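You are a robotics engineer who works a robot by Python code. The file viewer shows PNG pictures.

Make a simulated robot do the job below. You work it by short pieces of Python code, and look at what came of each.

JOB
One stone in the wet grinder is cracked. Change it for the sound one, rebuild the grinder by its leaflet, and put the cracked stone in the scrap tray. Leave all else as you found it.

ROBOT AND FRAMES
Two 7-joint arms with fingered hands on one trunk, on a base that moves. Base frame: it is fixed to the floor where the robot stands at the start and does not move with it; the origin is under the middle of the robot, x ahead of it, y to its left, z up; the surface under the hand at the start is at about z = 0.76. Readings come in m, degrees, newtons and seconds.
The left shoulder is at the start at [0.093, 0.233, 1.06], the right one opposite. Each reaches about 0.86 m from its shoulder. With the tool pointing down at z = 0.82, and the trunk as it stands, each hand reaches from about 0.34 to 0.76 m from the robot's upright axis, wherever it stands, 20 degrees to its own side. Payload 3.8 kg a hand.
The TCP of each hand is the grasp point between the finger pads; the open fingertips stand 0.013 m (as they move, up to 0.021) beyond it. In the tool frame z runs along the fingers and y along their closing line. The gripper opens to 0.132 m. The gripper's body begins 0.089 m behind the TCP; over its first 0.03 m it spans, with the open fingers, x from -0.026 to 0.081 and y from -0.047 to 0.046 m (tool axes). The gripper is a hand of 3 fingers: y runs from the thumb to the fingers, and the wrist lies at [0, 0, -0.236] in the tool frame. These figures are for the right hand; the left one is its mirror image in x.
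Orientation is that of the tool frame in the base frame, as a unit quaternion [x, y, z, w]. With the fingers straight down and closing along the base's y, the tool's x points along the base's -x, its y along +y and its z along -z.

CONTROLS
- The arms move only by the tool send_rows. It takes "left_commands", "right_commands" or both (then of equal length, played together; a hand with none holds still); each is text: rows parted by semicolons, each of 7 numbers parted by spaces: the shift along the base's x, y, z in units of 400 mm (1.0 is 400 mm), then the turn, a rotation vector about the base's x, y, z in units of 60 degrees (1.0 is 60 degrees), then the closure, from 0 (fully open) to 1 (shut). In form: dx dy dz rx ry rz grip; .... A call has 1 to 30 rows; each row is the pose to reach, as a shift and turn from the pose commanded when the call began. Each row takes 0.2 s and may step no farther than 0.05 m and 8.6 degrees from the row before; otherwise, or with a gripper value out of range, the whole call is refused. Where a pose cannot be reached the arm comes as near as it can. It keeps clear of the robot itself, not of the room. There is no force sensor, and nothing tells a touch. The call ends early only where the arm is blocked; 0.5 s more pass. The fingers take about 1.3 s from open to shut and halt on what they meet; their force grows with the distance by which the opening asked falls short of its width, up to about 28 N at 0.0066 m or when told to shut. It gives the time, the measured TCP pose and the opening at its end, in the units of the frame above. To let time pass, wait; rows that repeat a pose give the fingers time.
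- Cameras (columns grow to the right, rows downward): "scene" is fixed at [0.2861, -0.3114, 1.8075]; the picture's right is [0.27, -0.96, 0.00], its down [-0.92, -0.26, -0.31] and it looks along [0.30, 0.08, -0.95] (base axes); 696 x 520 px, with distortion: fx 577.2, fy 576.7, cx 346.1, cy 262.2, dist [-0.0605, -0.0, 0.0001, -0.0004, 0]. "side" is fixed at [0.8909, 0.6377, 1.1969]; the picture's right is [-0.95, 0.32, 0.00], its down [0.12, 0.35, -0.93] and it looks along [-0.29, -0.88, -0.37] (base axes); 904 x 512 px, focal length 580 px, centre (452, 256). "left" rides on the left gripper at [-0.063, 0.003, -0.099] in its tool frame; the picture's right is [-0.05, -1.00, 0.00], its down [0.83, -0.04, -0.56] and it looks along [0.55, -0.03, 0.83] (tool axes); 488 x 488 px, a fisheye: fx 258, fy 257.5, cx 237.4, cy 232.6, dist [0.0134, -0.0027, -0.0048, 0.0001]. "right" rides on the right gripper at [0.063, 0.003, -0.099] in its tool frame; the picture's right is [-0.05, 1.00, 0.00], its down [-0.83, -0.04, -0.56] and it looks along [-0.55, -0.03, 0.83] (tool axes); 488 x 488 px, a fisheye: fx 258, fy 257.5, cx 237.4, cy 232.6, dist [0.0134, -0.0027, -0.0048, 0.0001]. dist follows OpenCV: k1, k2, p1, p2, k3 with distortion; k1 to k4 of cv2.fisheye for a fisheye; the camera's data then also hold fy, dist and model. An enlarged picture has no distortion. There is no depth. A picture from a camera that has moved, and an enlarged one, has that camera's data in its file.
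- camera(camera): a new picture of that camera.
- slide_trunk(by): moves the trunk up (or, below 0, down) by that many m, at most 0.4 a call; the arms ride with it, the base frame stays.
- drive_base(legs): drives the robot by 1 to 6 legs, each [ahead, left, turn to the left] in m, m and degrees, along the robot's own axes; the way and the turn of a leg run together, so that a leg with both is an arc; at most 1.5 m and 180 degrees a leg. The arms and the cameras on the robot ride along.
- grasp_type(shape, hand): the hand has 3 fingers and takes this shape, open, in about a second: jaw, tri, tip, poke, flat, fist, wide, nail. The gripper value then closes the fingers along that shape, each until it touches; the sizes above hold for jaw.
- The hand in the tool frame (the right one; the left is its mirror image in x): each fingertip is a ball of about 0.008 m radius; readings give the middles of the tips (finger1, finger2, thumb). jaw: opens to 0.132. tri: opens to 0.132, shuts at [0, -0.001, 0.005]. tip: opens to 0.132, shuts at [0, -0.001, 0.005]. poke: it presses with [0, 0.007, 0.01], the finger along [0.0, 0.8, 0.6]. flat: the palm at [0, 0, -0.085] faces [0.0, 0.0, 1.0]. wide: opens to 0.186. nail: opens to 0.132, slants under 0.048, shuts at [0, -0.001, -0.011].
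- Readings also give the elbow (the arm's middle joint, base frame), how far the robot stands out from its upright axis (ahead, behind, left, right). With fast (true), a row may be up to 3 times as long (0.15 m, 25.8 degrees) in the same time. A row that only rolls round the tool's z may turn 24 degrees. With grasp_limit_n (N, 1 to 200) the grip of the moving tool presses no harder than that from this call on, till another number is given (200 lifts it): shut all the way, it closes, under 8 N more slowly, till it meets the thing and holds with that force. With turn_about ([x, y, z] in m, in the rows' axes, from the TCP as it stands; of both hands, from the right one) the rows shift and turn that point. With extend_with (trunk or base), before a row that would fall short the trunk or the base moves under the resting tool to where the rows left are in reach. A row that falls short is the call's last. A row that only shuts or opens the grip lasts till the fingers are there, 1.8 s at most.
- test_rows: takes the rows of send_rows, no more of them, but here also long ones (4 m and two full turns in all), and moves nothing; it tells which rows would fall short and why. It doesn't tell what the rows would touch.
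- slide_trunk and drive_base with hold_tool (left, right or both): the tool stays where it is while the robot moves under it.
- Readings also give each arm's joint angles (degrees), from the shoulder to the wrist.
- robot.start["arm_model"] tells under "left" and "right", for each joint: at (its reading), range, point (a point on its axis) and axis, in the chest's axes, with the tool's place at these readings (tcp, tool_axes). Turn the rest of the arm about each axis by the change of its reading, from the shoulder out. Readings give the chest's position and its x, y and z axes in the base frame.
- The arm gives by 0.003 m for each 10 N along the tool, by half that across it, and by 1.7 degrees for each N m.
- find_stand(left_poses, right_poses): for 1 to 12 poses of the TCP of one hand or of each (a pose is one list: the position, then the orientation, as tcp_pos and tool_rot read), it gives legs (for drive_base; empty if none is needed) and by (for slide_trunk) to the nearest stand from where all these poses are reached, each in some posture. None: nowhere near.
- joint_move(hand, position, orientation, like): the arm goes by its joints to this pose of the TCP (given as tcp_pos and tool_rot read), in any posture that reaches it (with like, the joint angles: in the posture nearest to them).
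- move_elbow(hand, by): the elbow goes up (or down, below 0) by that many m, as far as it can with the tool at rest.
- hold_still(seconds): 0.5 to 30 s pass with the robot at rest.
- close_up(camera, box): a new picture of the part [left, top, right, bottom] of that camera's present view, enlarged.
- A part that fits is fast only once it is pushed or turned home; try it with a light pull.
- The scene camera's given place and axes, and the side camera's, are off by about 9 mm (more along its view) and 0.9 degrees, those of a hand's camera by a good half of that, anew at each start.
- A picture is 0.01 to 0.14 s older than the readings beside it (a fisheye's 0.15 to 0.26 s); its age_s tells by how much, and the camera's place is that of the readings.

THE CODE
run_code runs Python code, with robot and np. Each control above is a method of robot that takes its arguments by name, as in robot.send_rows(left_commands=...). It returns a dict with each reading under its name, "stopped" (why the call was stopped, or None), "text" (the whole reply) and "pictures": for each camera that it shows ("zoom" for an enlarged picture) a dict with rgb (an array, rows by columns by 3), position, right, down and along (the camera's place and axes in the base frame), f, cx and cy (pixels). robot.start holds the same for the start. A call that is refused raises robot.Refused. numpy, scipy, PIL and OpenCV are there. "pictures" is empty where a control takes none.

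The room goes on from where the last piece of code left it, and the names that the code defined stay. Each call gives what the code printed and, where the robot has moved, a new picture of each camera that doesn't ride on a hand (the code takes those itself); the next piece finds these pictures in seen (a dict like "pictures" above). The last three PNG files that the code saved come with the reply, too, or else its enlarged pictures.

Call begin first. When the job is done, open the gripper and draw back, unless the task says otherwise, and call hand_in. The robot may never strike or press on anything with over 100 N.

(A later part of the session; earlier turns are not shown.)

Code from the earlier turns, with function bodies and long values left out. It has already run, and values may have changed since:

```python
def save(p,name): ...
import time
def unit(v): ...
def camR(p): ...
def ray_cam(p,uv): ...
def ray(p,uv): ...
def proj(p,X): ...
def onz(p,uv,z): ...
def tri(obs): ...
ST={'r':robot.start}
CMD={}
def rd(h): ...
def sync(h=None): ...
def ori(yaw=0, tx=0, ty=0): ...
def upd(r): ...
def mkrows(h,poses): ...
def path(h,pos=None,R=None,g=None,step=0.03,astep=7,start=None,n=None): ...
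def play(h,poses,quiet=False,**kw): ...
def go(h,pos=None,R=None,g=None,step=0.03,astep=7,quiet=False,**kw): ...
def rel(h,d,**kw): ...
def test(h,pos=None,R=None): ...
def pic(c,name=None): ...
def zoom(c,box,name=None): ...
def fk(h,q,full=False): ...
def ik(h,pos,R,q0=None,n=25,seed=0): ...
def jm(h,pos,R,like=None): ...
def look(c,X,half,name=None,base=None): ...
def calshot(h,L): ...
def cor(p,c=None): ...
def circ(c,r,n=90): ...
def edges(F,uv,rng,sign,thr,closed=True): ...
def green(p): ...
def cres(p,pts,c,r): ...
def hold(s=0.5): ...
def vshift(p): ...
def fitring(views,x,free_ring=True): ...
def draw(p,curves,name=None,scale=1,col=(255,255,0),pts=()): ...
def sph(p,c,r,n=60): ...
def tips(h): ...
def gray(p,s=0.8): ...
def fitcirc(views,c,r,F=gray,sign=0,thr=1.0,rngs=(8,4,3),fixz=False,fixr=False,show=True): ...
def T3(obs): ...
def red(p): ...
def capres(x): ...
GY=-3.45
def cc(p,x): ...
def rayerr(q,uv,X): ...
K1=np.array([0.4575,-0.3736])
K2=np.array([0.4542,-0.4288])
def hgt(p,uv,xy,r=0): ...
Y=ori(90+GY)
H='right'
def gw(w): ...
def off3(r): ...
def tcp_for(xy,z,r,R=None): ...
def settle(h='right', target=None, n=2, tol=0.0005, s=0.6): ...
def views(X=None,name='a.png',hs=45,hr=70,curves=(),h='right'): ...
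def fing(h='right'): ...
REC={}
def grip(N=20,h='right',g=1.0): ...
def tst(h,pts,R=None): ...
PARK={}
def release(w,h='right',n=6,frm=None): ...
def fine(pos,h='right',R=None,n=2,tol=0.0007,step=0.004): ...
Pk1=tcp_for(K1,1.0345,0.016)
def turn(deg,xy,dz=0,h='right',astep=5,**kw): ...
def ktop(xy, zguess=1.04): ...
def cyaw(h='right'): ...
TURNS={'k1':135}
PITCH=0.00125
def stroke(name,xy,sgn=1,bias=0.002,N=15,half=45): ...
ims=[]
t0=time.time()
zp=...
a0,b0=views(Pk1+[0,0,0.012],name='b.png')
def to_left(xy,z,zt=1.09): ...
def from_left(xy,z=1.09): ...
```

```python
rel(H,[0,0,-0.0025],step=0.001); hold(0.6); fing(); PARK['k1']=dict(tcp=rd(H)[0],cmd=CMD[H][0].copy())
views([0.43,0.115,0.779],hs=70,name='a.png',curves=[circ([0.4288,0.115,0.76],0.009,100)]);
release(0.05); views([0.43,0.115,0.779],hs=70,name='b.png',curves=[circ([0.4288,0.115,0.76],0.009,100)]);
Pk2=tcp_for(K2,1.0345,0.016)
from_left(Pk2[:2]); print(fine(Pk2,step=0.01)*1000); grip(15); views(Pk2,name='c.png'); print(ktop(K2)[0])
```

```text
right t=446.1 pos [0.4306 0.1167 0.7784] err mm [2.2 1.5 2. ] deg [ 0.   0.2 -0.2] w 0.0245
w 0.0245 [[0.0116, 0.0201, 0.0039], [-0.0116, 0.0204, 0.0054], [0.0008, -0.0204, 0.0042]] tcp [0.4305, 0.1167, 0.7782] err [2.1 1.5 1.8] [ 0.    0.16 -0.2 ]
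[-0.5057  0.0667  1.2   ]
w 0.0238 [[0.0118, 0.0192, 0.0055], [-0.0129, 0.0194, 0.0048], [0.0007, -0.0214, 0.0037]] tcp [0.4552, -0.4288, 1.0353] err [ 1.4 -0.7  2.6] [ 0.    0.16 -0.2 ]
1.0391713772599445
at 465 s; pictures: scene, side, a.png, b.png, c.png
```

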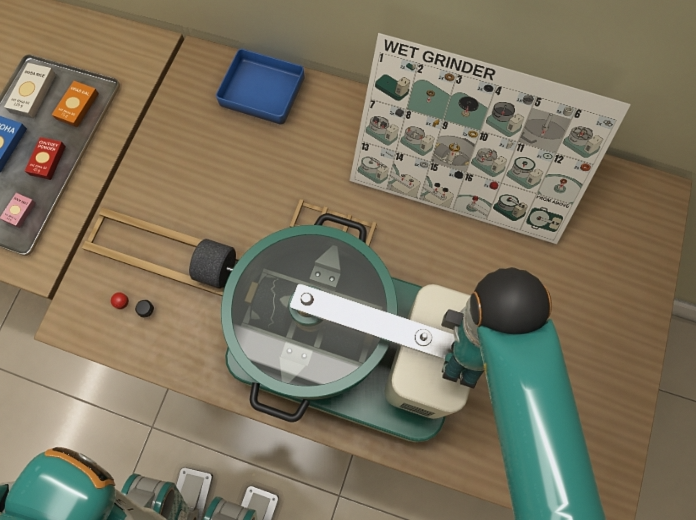

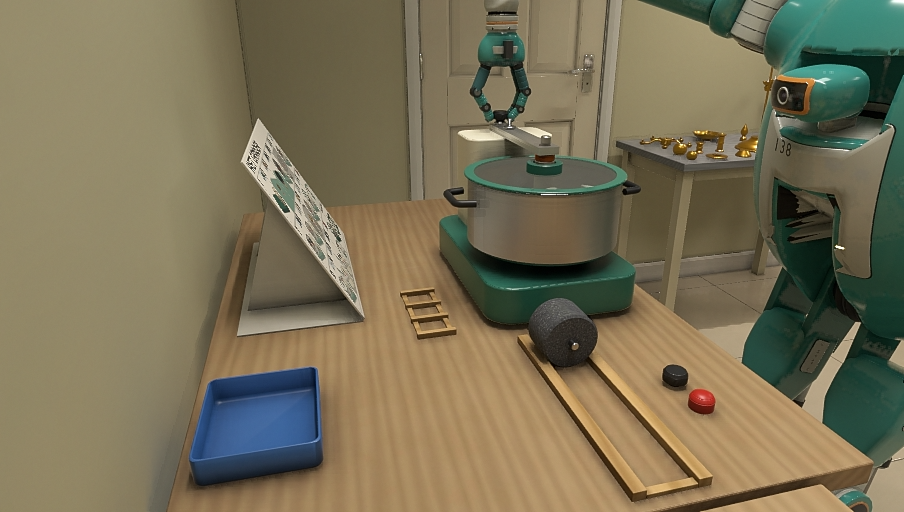

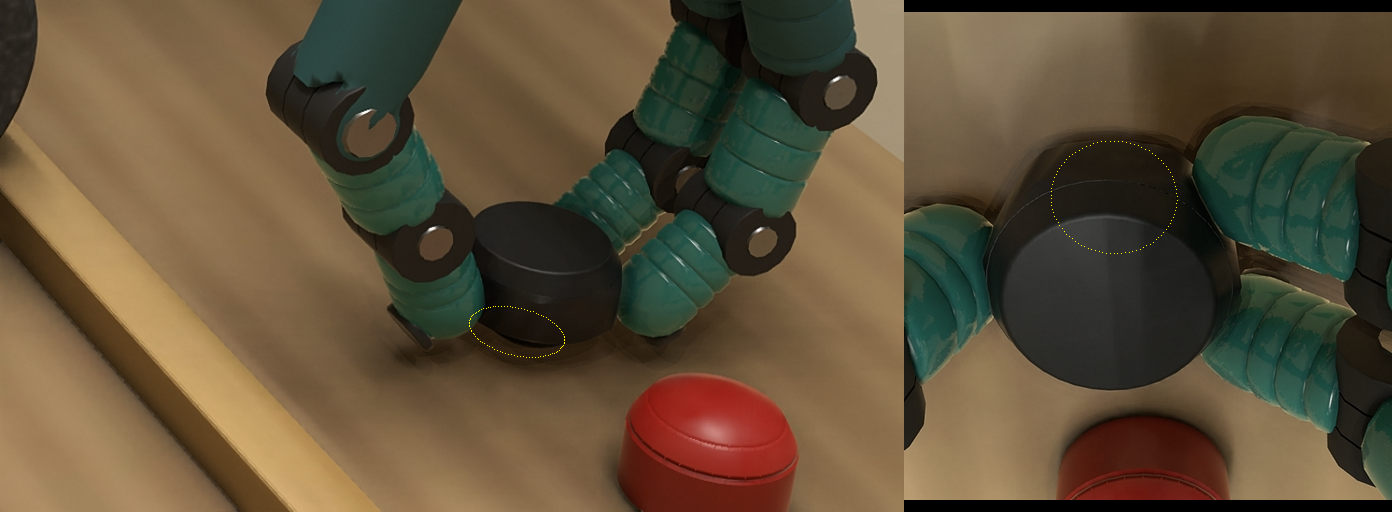

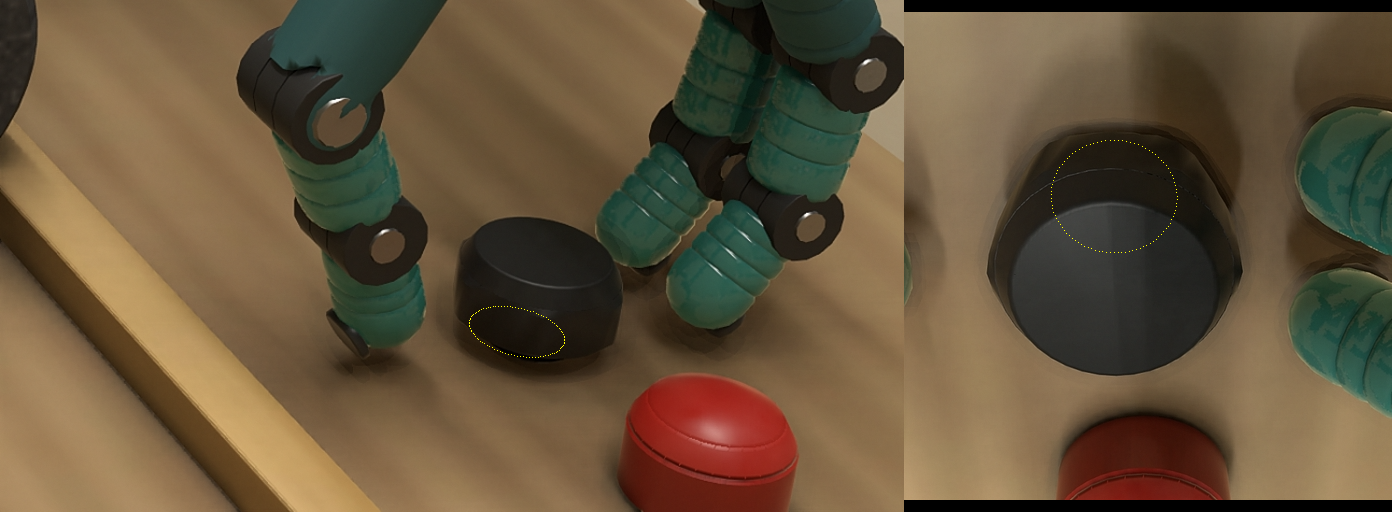

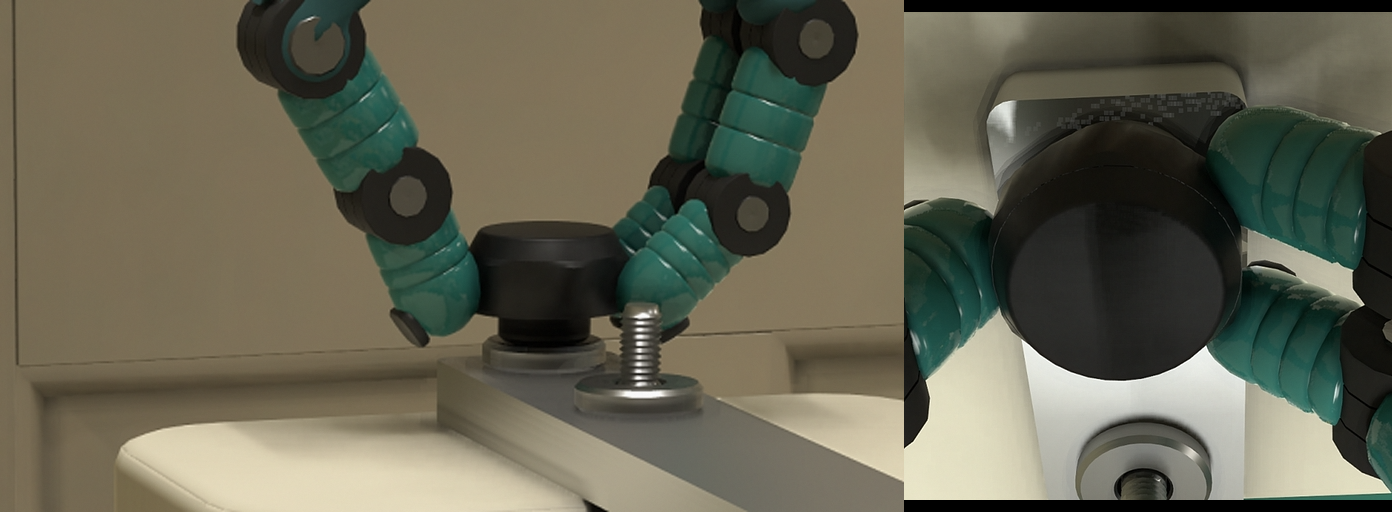

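```python
TURNS['k2']=0
REC['k2']=dict(tcp=rd(H),cmd=CMD[H][0].copy())
rel(H,[0,0,0.003],quiet=True,step=0.001)
zp=1.0392; ims=[]
for i in range(7):
    z,p=stroke('k2',K2,bias=0.003,half=90); ims.append(p['rgb'][100:400,110:470])
    if abs(z-zp-0.0006)>0.0005: break
    zp=z
save(np.hstack(ims[-4:]),'a.png')
```

```text
k2 180 top 1.0428 tcp [ 0.4565 -0.4285  1.036 ] err [ 2.7 -0.4 -0.3] w 0.0249 [0.1 0.1 0. ]
at 482 s; pictures: scene, side, a.png
```

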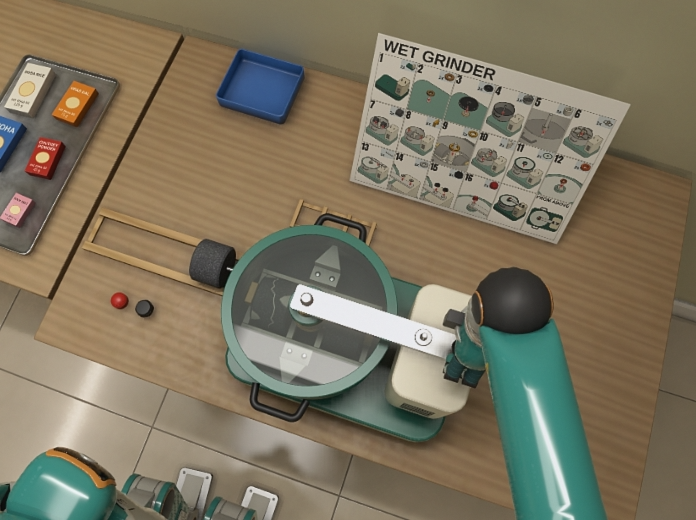

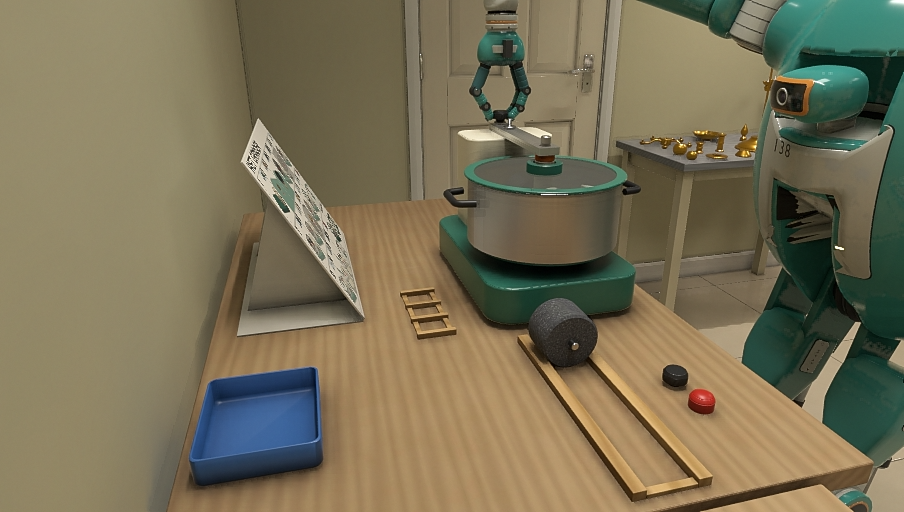

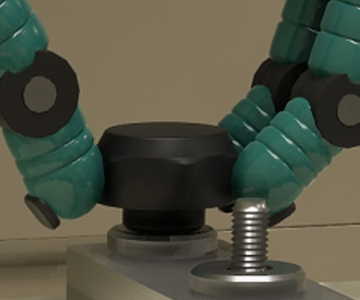

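```python
def ktop(xy,zguess=1.046):
    p=zoom('side',[470,85,570,142]); q=cor(p); u,v=proj(q,[*xy,1.04]); G=gray(p,0.6)
    col=G[:,int(u)-3:int(u)+12].mean(1); lo=max(int(v)-130,0); seg=col[lo:int(v)+6]; g=-np.gradient(seg); j=g.argmax()
    idx=np.arange(max(j-2,0),min(j+3,len(g))); w=np.maximum(g[idx],0); vv=lo+(idx*w).sum()/w.sum()
    return hgt(p,(u,vv),xy,-0.0125)[0],p
zp=ktop(K2)[0]; print(zp); ims=[]
for i in range(6):
    z,p=stroke('k2',K2,bias=0.003,half=90); ims.append(p['rgb'][100:400,110:470])
    if abs(z-zp-0.0006)>0.0005: break
    zp=z
save(np.hstack(ims[-4:]),'a.png')
```

```text
1.0397878359340929
k2 360 top 1.0404 tcp [ 0.4567 -0.429   1.0375] err [ 2.9 -0.9  0.6] w 0.0226 [ 0.2 -0.  -0. ]
k2 540 top 1.0410 tcp [ 0.4565 -0.429   1.0383] err [ 2.7 -0.9  0.8] w 0.0244 [-0.2  0.2  0. ]
k2 720 top 1.0416 tcp [ 0.4555 -0.4282  1.0385] err [ 1.7 -0.1  0.3] w 0.0244 [-0.2  0.1 -0.2]
k2 900 top 1.0422 tcp [ 0.4563 -0.4287  1.0396] err [ 2.5 -0.6  0.8] w 0.0246 [ 0.2  0.2 -0.1]
k2 1080 top 1.0429 tcp [ 0.4564 -0.43    1.0396] err [ 2.6 -1.9  0.2] w 0.0229 [-0.1  0.1 -0.3]
k2 1260 top 1.0435 tcp [ 0.4567 -0.4292  1.0393] err [ 2.9 -1.1 -0.7] w 0.0231 [ 0.2 -0.1 -0.2]
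at 581 s; pictures: scene, side, a.png
```

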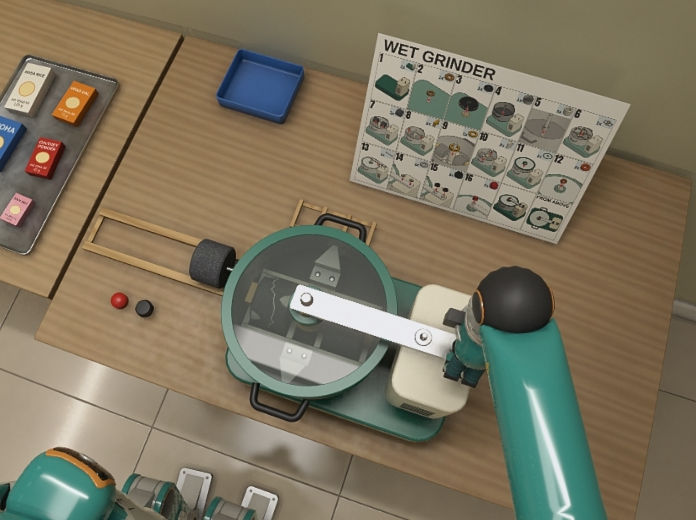

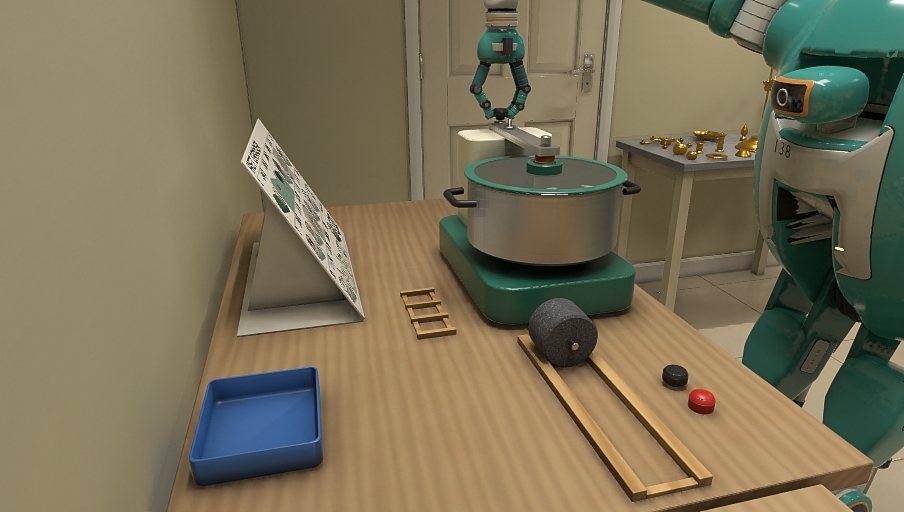

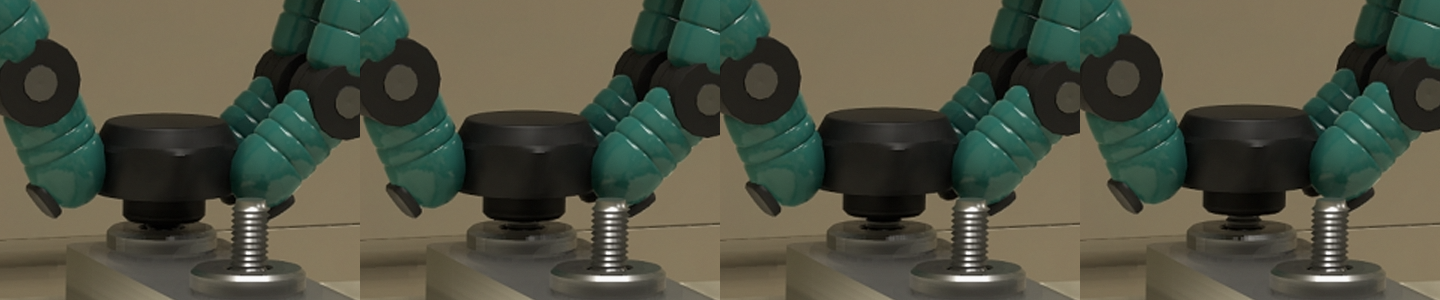

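```python
z,p=stroke('k2',K2,bias=0.003,half=55)
if z<1.0446: z,p=stroke('k2',K2,bias=0.003,half=50)
a0,b0=views(Pk2+[0,0,0.005],name='a.png'); REC['k2free']=dict(tcp=rd(H),cmd=CMD[H][0].copy(),side=a0,hand=b0,top=z)
if z>1.0455:
    rel(H,[0,0,0.022],step=0.002); hold(0.6); fing(); a0,b0=views(Pk2+[0,0,0.012],name='b.png'); REC['k2up']=dict(tcp=rd(H),cmd=CMD[H][0].copy(),side=a0,hand=b0); print(ktop(K2)[0])
```

```text
k2 1370 top 1.0439 tcp [ 0.4568 -0.4293  1.0406] err [ 3.  -1.2  0.2] w 0.0223 [ 0.1  0.2 -0.4]
k2 1470 top 1.0466 tcp [ 0.4559 -0.4279  1.0434] err [2.1 0.2 2.6] w 0.0246 [ 0.1 -0.1  0.1]
right t=607.6 pos [ 0.4564 -0.4289  1.065 ] err mm [ 2.6 -0.8  2.2] deg [ 0.1 -0.1  0.1] w 0.0246
w 0.0246 [[0.0115, 0.0205, 0.0046], [-0.012, 0.0188, 0.0054], [0.0005, -0.0214, 0.0043]] tcp [0.4565, -0.4288, 1.0653] err [ 2.7 -0.7  2.5] [ 0.08 -0.08  0.13]
1.0621329192367124
at 608 s; pictures: scene, side, a.png, b.png
```

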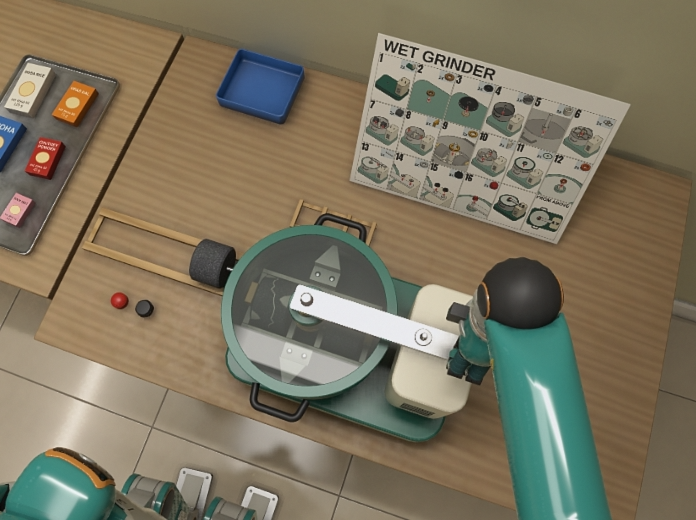

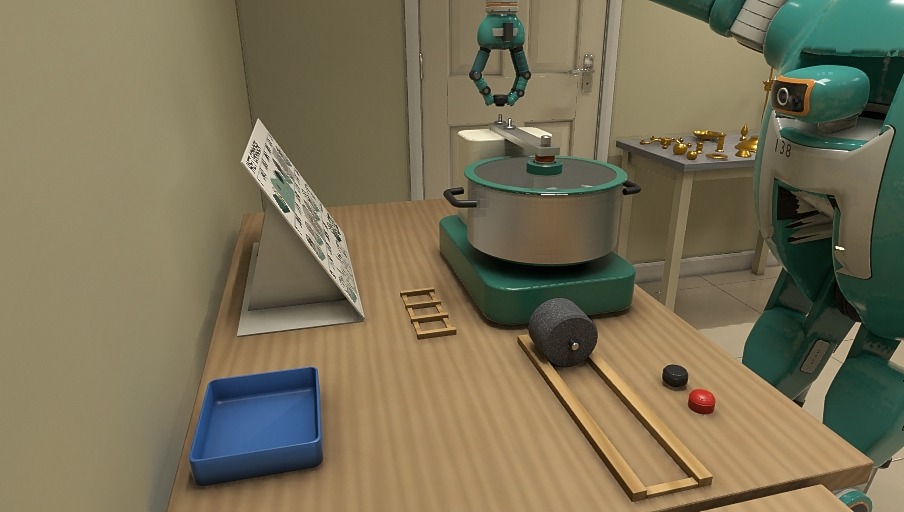

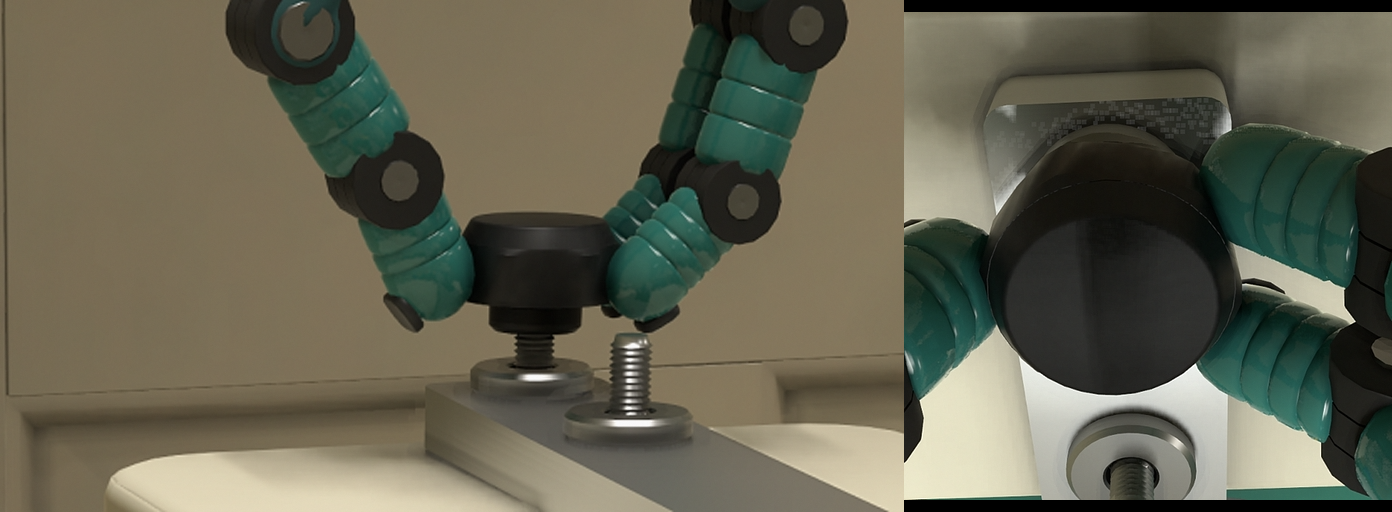

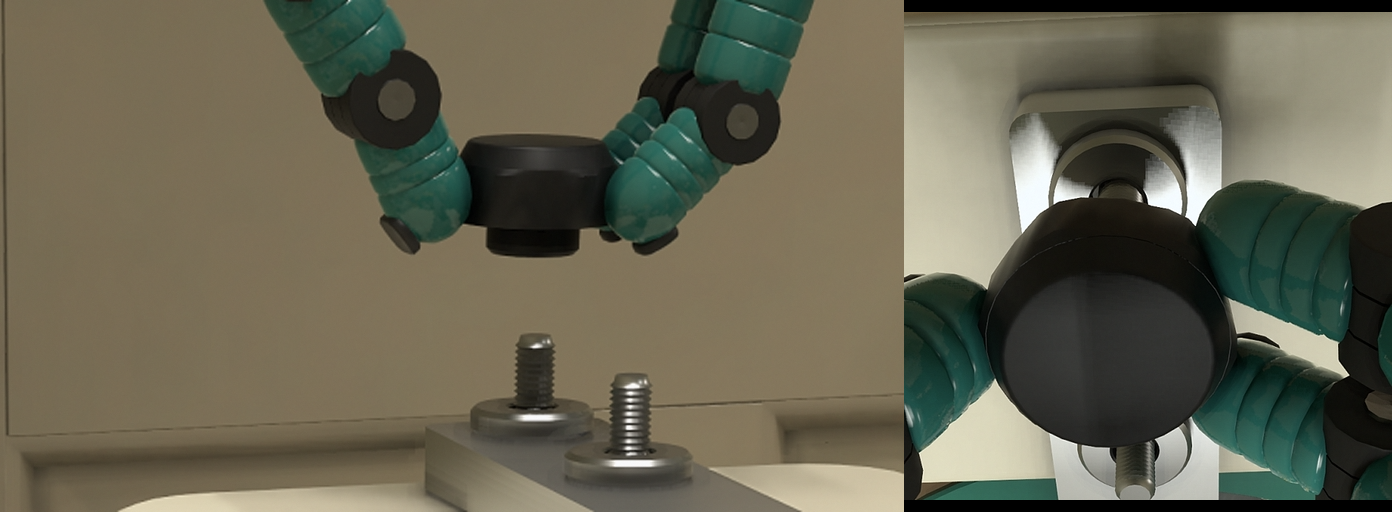

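```python
to_left([0.428,0.06],0.776); print(fine([0.428,0.06,0.7762],step=0.003,n=1)*1000); fing()
rel(H,[0,0,-0.001],step=0.001); hold(0.6); fing(); PARK['k2']=dict(tcp=rd(H)[0],cmd=CMD[H][0].copy())
views([0.43,0.06,0.779],hs=70,name='a.png');
release(0.05); views([0.43,0.06,0.779],hs=70,name='b.png');
from_left([0.456,-0.40]); hold(0.6)
b=pic(H); zz=look(H,[0.456,-0.40,1.016],70,'c.png',base=b)
```

```text
[-1.   0.4 -0.2]
w 0.0249 [[0.0118, 0.0196, 0.0057], [-0.012, 0.0188, 0.0054], [0.0005, -0.0214, 0.0043]] tcp [0.427, 0.0604, 0.776] err [2.  0.  2.3] [ 0.08 -0.08  0.13]
right t=619.7 pos [0.4279 0.0597 0.7758] err mm [ 2.9 -0.7  3.1] deg [ 0.1 -0.1  0.1] w 0.0249
w 0.0249 [[0.0118, 0.0196, 0.0057], [-0.012, 0.0188, 0.0054], [0.0005, -0.0214, 0.0043]] tcp [0.4278, 0.0599, 0.7758] err [ 2.8 -0.5  3.1] [ 0.08 -0.08  0.13]
at 632 s; pictures: scene, side, a.png, b.png, c.png
```

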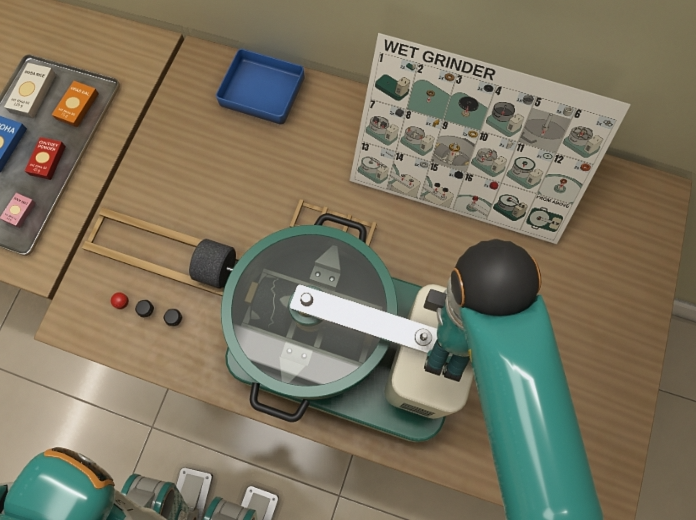

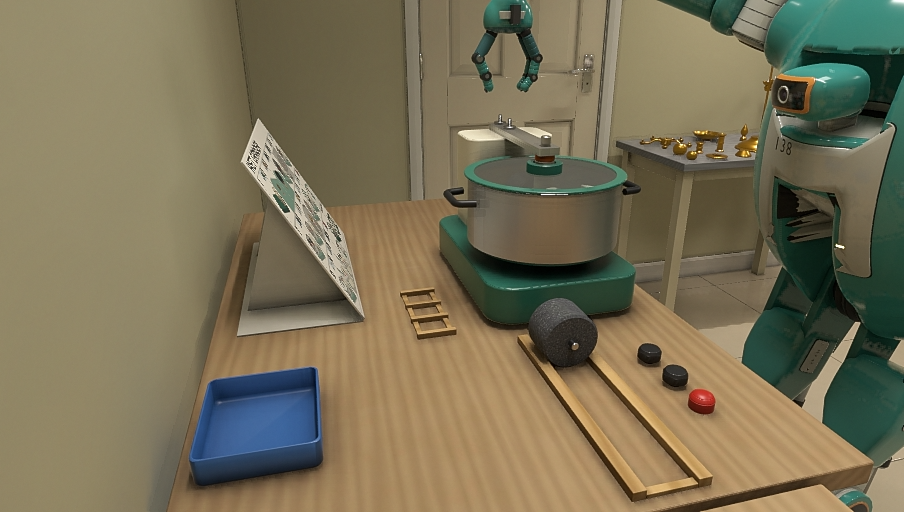

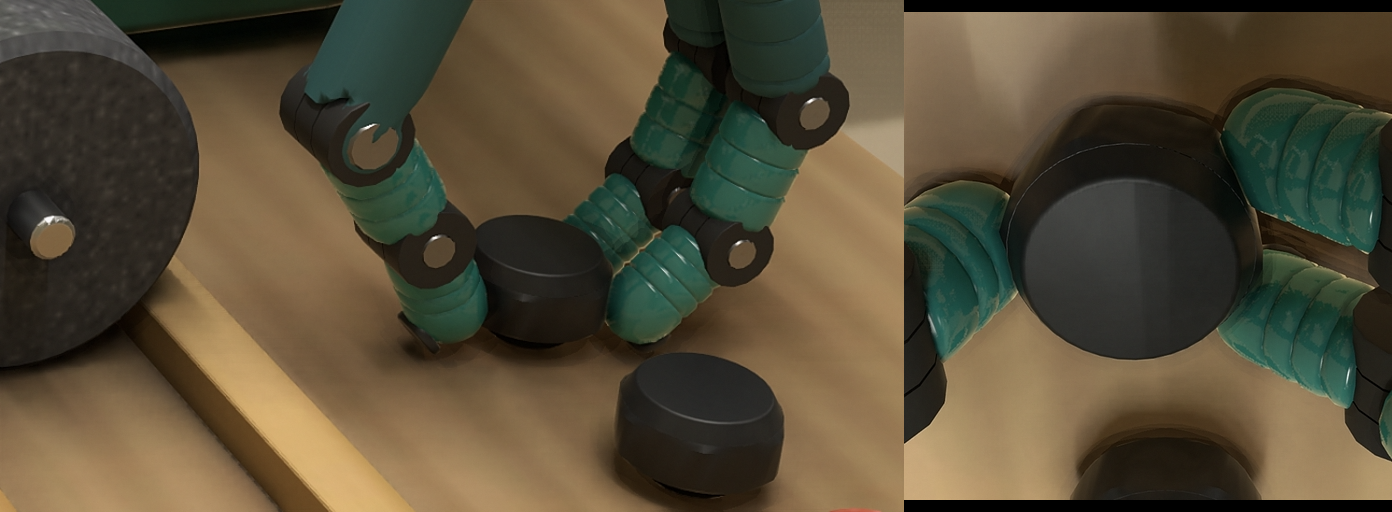

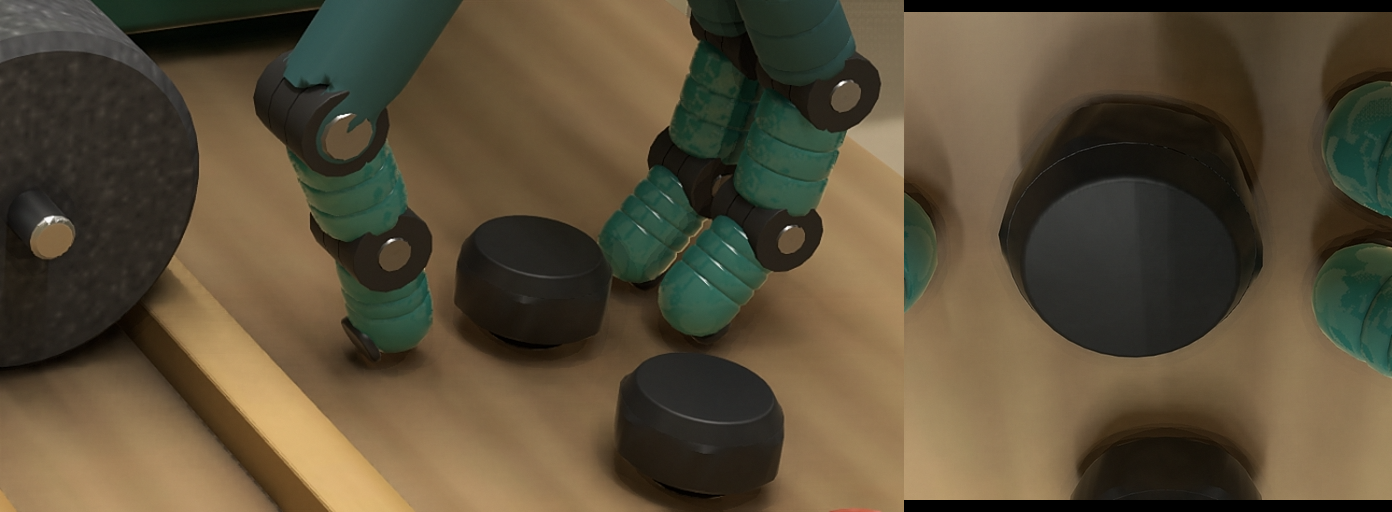

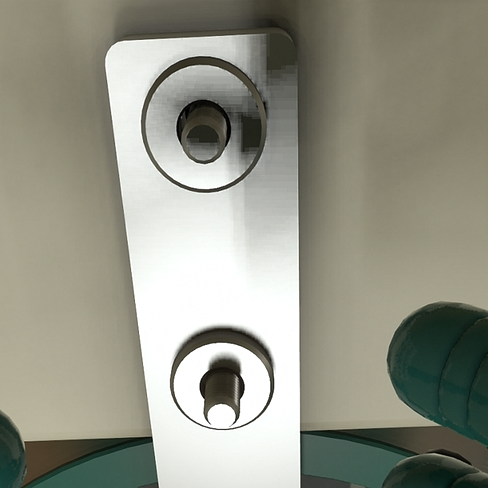

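```python
W1=fitcirc([zz],[*K1,1.0175],0.0112,fixz=True,sign=0,thr=3,rngs=(6,4)); W2=fitcirc([zz],[*K2,1.0175],0.0112,fixz=True,sign=0,thr=3,rngs=(6,4))
upd(robot.grasp_type(shape='nail',hand=H)); CMD[H][2]=0
go(H,g=gw(0.025),quiet=True); hold(0.6); fing()
Pw1=np.r_[K1,1.0145]-Y.apply([0,0.0007,0])
go(H,Pw1+[0,0,0.035],quiet=True); print(fine(Pw1+[0,0,0.005],step=0.005)*1000); fing()
views(Pw1+[0,0,0.01],name='a.png');
```

```text
circ [ 0.4577 -0.3722  1.0175  0.0112] med px 0.15 [67]
circ [ 0.4544 -0.4286  1.0175  0.012 ] med px 0.39 [65]
w 0.0244 [[0.0119, 0.0202, -0.0119], [-0.0116, 0.0197, -0.011], [-0.0003, -0.0217, -0.0125]] tcp [0.4552, -0.3997, 1.0939] err [-0.8  0.3  3.9] [ 0.08 -0.08  0.13]
[0.9013 0.9421 0.5   ]
w 0.0243 [[0.0119, 0.0202, -0.0119], [-0.0116, 0.0197, -0.011], [-0.0003, -0.0217, -0.0125]] tcp [0.4591, -0.3727, 1.02] err [2.5 0.9 3.7] [ 0.08 -0.08  0.13]
at 641 s; pictures: scene, side, a.png
```

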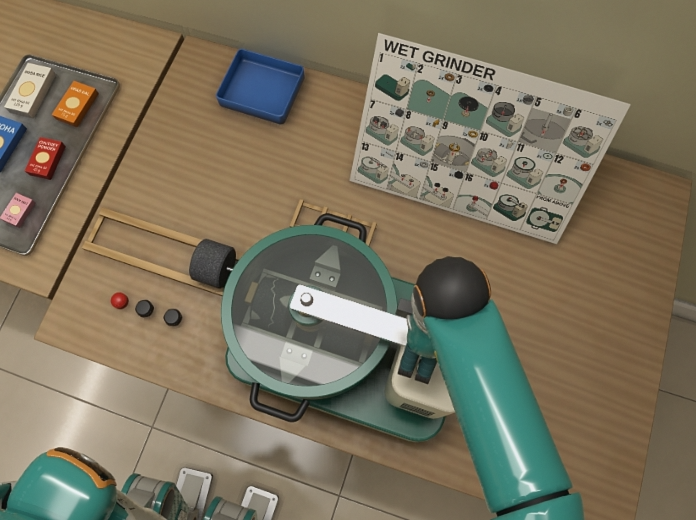

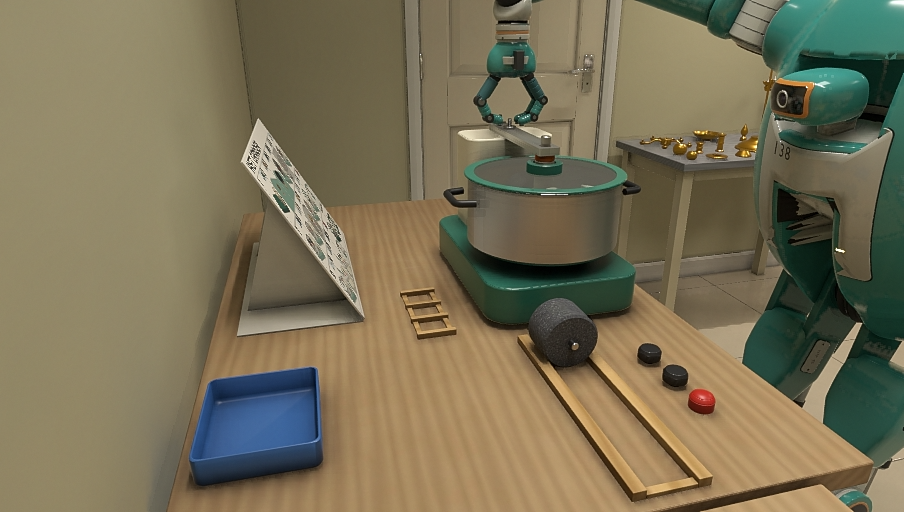

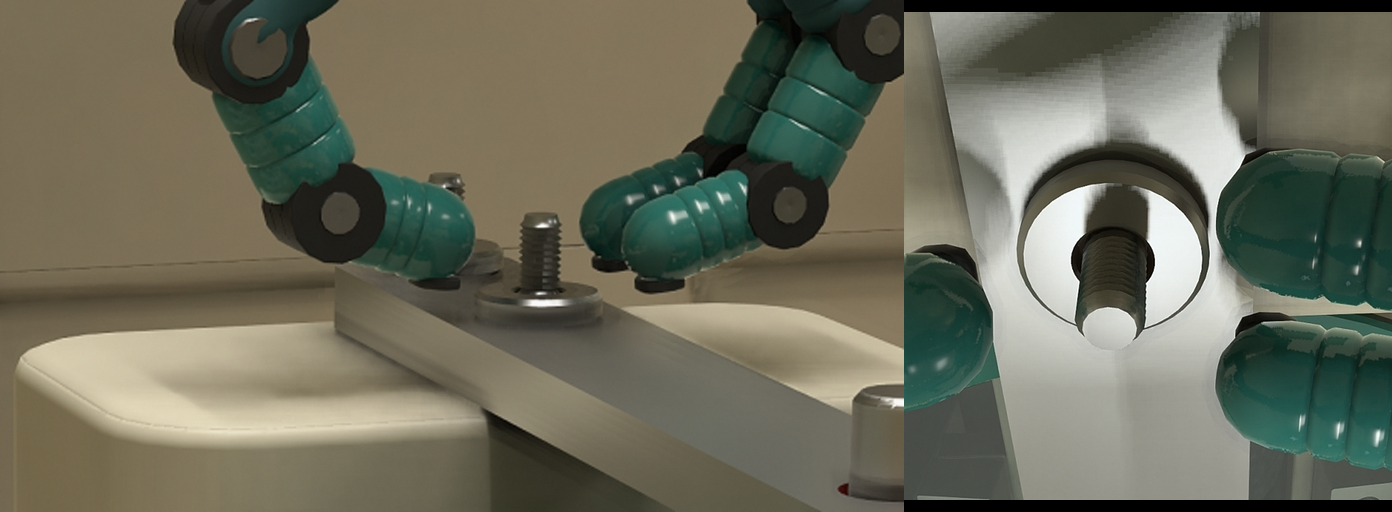

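```python
CMD[H][0]=CMD[H][0]+np.array([0.002,0.0,0.003])
rel(H,[0,0,-0.0055],step=0.0015); hold(0.6); fing(); views(Pw1+[0,0,0.01],name='a.png')
grip(5); a0,b0=views(Pw1+[0,0,0.01],name='b.png'); REC['w1']=dict(tcp=rd(H),cmd=CMD[H][0].copy(),side=a0,hand=b0)
rel(H,[0,0,0.008],step=0.002); hold(0.6); fing(); views(Pw1+[0,0,0.01],name='c.png');
```

```text
right t=641.9 pos [ 0.46   -0.3735  1.0129] err mm [ 1.4  0.1 -0.9] deg [ 0.1 -0.1  0.1] w 0.0243
w 0.0243 [[0.0119, 0.0202, -0.0119], [-0.0116, 0.0197, -0.011], [-0.0003, -0.0217, -0.0125]] tcp [0.4601, -0.3734, 1.0131] err [ 1.5  0.2 -0.7] [ 0.08 -0.08  0.13]
w 0.0148 [[0.0121, 0.015, -0.011], [-0.0118, 0.015, -0.0099], [0.0005, -0.0173, -0.0121]] tcp [0.4595, -0.3744, 1.0139] err [ 0.9 -0.8  0.1] [ 0.08 -0.08  0.13]
right t=645.5 pos [ 0.4594 -0.3739  1.0221] err mm [ 0.8 -0.3  0.3] deg [ 0.1 -0.1  0.1] w 0.0131
w 0.013 [[0.0119, 0.0137, -0.0106], [-0.0118, 0.0146, -0.0118], [0.0005, -0.0173, -0.0121]] tcp [0.4594, -0.374, 1.0221] err [ 0.8 -0.4  0.3] [ 0.08 -0.08  0.13]
at 646 s; pictures: scene, side, a.png, b.png, c.png
```

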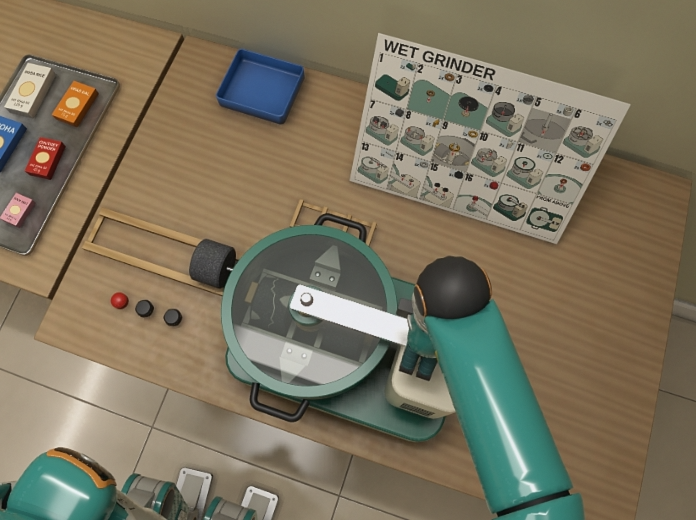

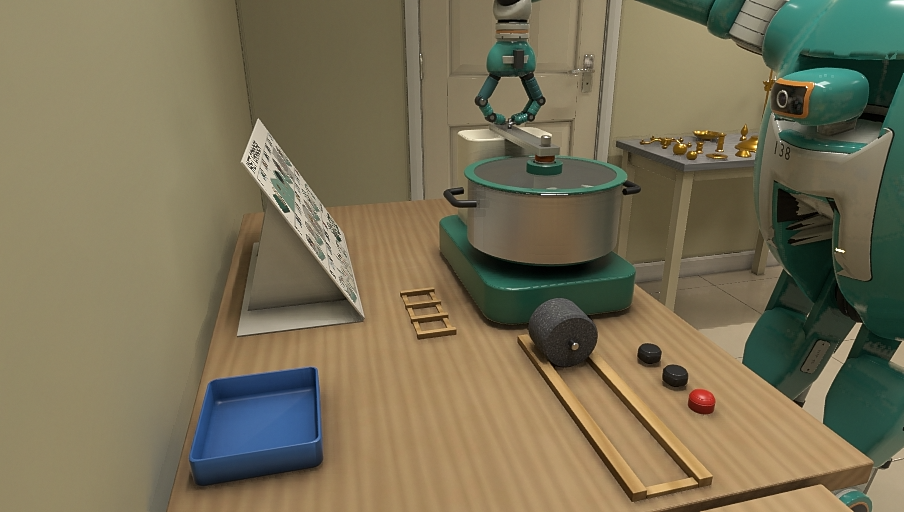

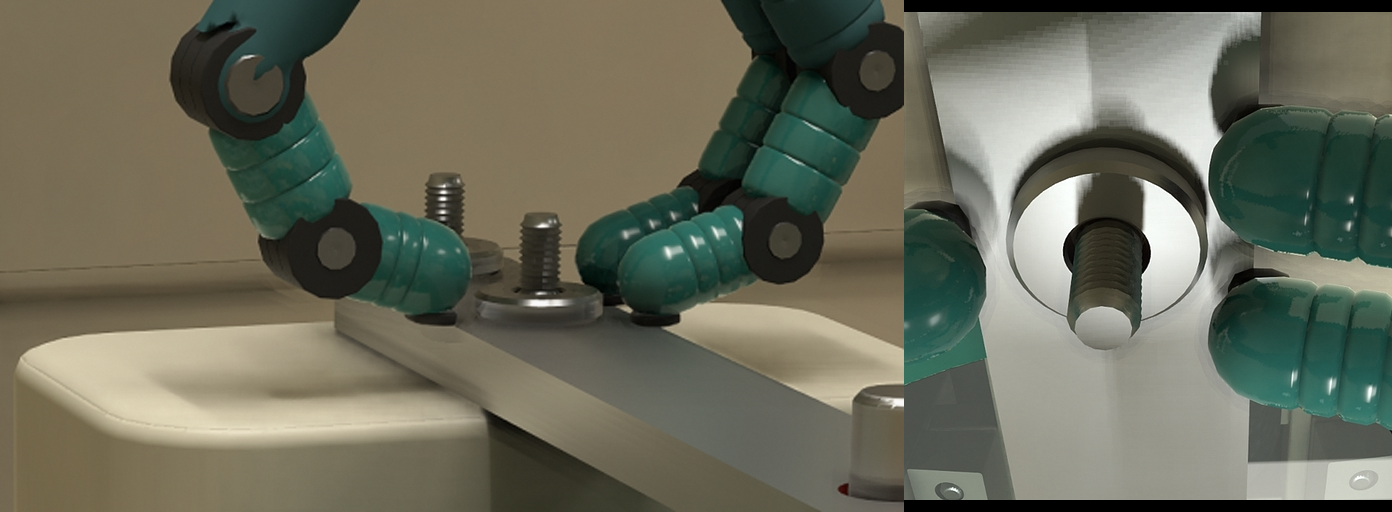

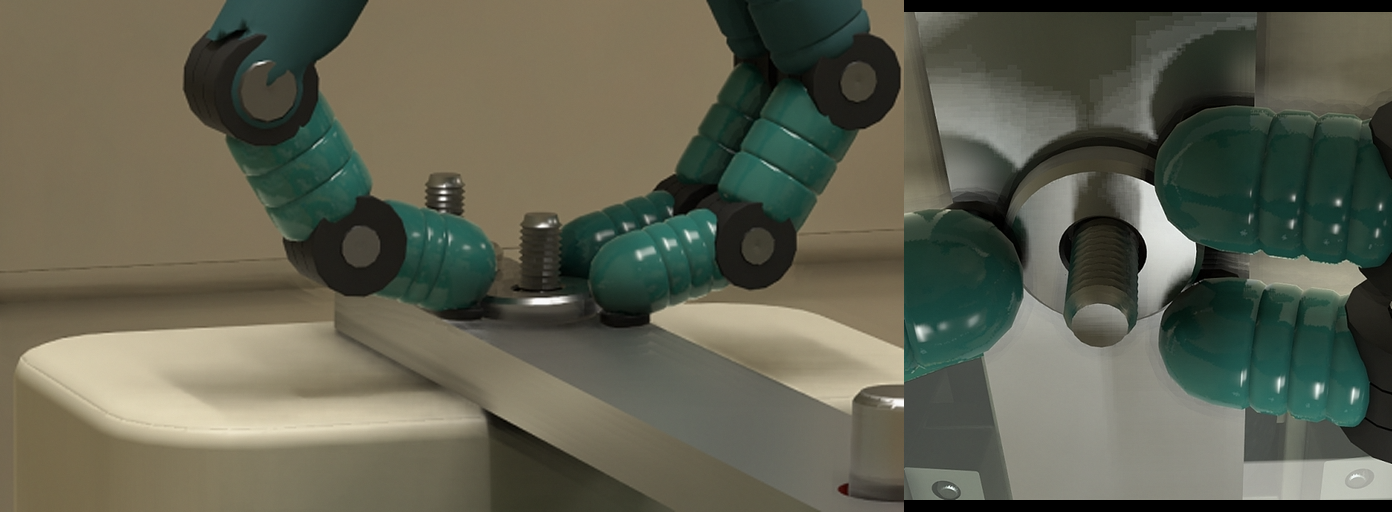

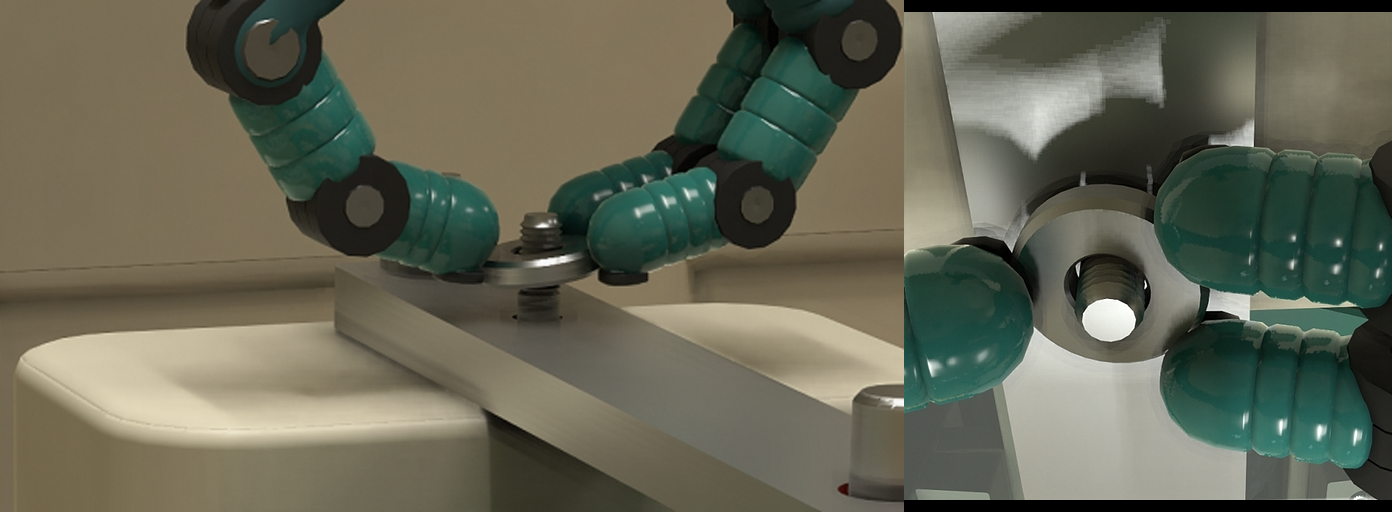

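```python
rel(H,[0,0,0.018],step=0.002); hold(0.6); fing(); views(Pw1+[0,0,0.02],name='a.png')
Y0=ori(GY)
rel(H,[0,0,0.006],step=0.003,quiet=True)
go(H,[0.515,-0.403,1.046],Y0,step=0.008,astep=4); hold(0.5); fing()
print(fine([0.515,-0.403,1.006],step=0.004,n=1)*1000); fing(); views(name='b.png');
```

```text
right t=648.2 pos [ 0.4587 -0.3726  1.04  ] err mm [0.1 1.  0.2] deg [ 0.1 -0.1  0.1] w 0.013
w 0.0127 [[0.0119, 0.0137, -0.0106], [-0.0124, 0.0134, -0.0099], [0.0005, -0.0173, -0.0121]] tcp [0.4587, -0.3727, 1.0396] err [ 0.1  0.9 -0.2] [ 0.08 -0.08  0.13]
right t=654.7 pos [ 0.5161 -0.4021  1.0472] err mm [1.1 0.9 1.2] deg [ 0.1 -0.1  0. ] w 0.0127
w 0.0127 [[0.0119, 0.0137, -0.0106], [-0.0124, 0.0134, -0.0099], [0.0005, -0.0173, -0.0121]] tcp [0.5159, -0.402, 1.0471] err [0.9 1.  1.1] [0.23 0.11 0.13]
[ 0.9  0.2 -0.7]
w 0.0127 [[0.0119, 0.0137, -0.0106], [-0.0124, 0.0134, -0.0099], [0.0005, -0.0173, -0.0121]] tcp [0.5159, -0.4028, 1.0053] err [ 1.3  0.7 -1.6] [0.23 0.11 0.13]
at 659 s; pictures: scene, side, a.png, b.png
```

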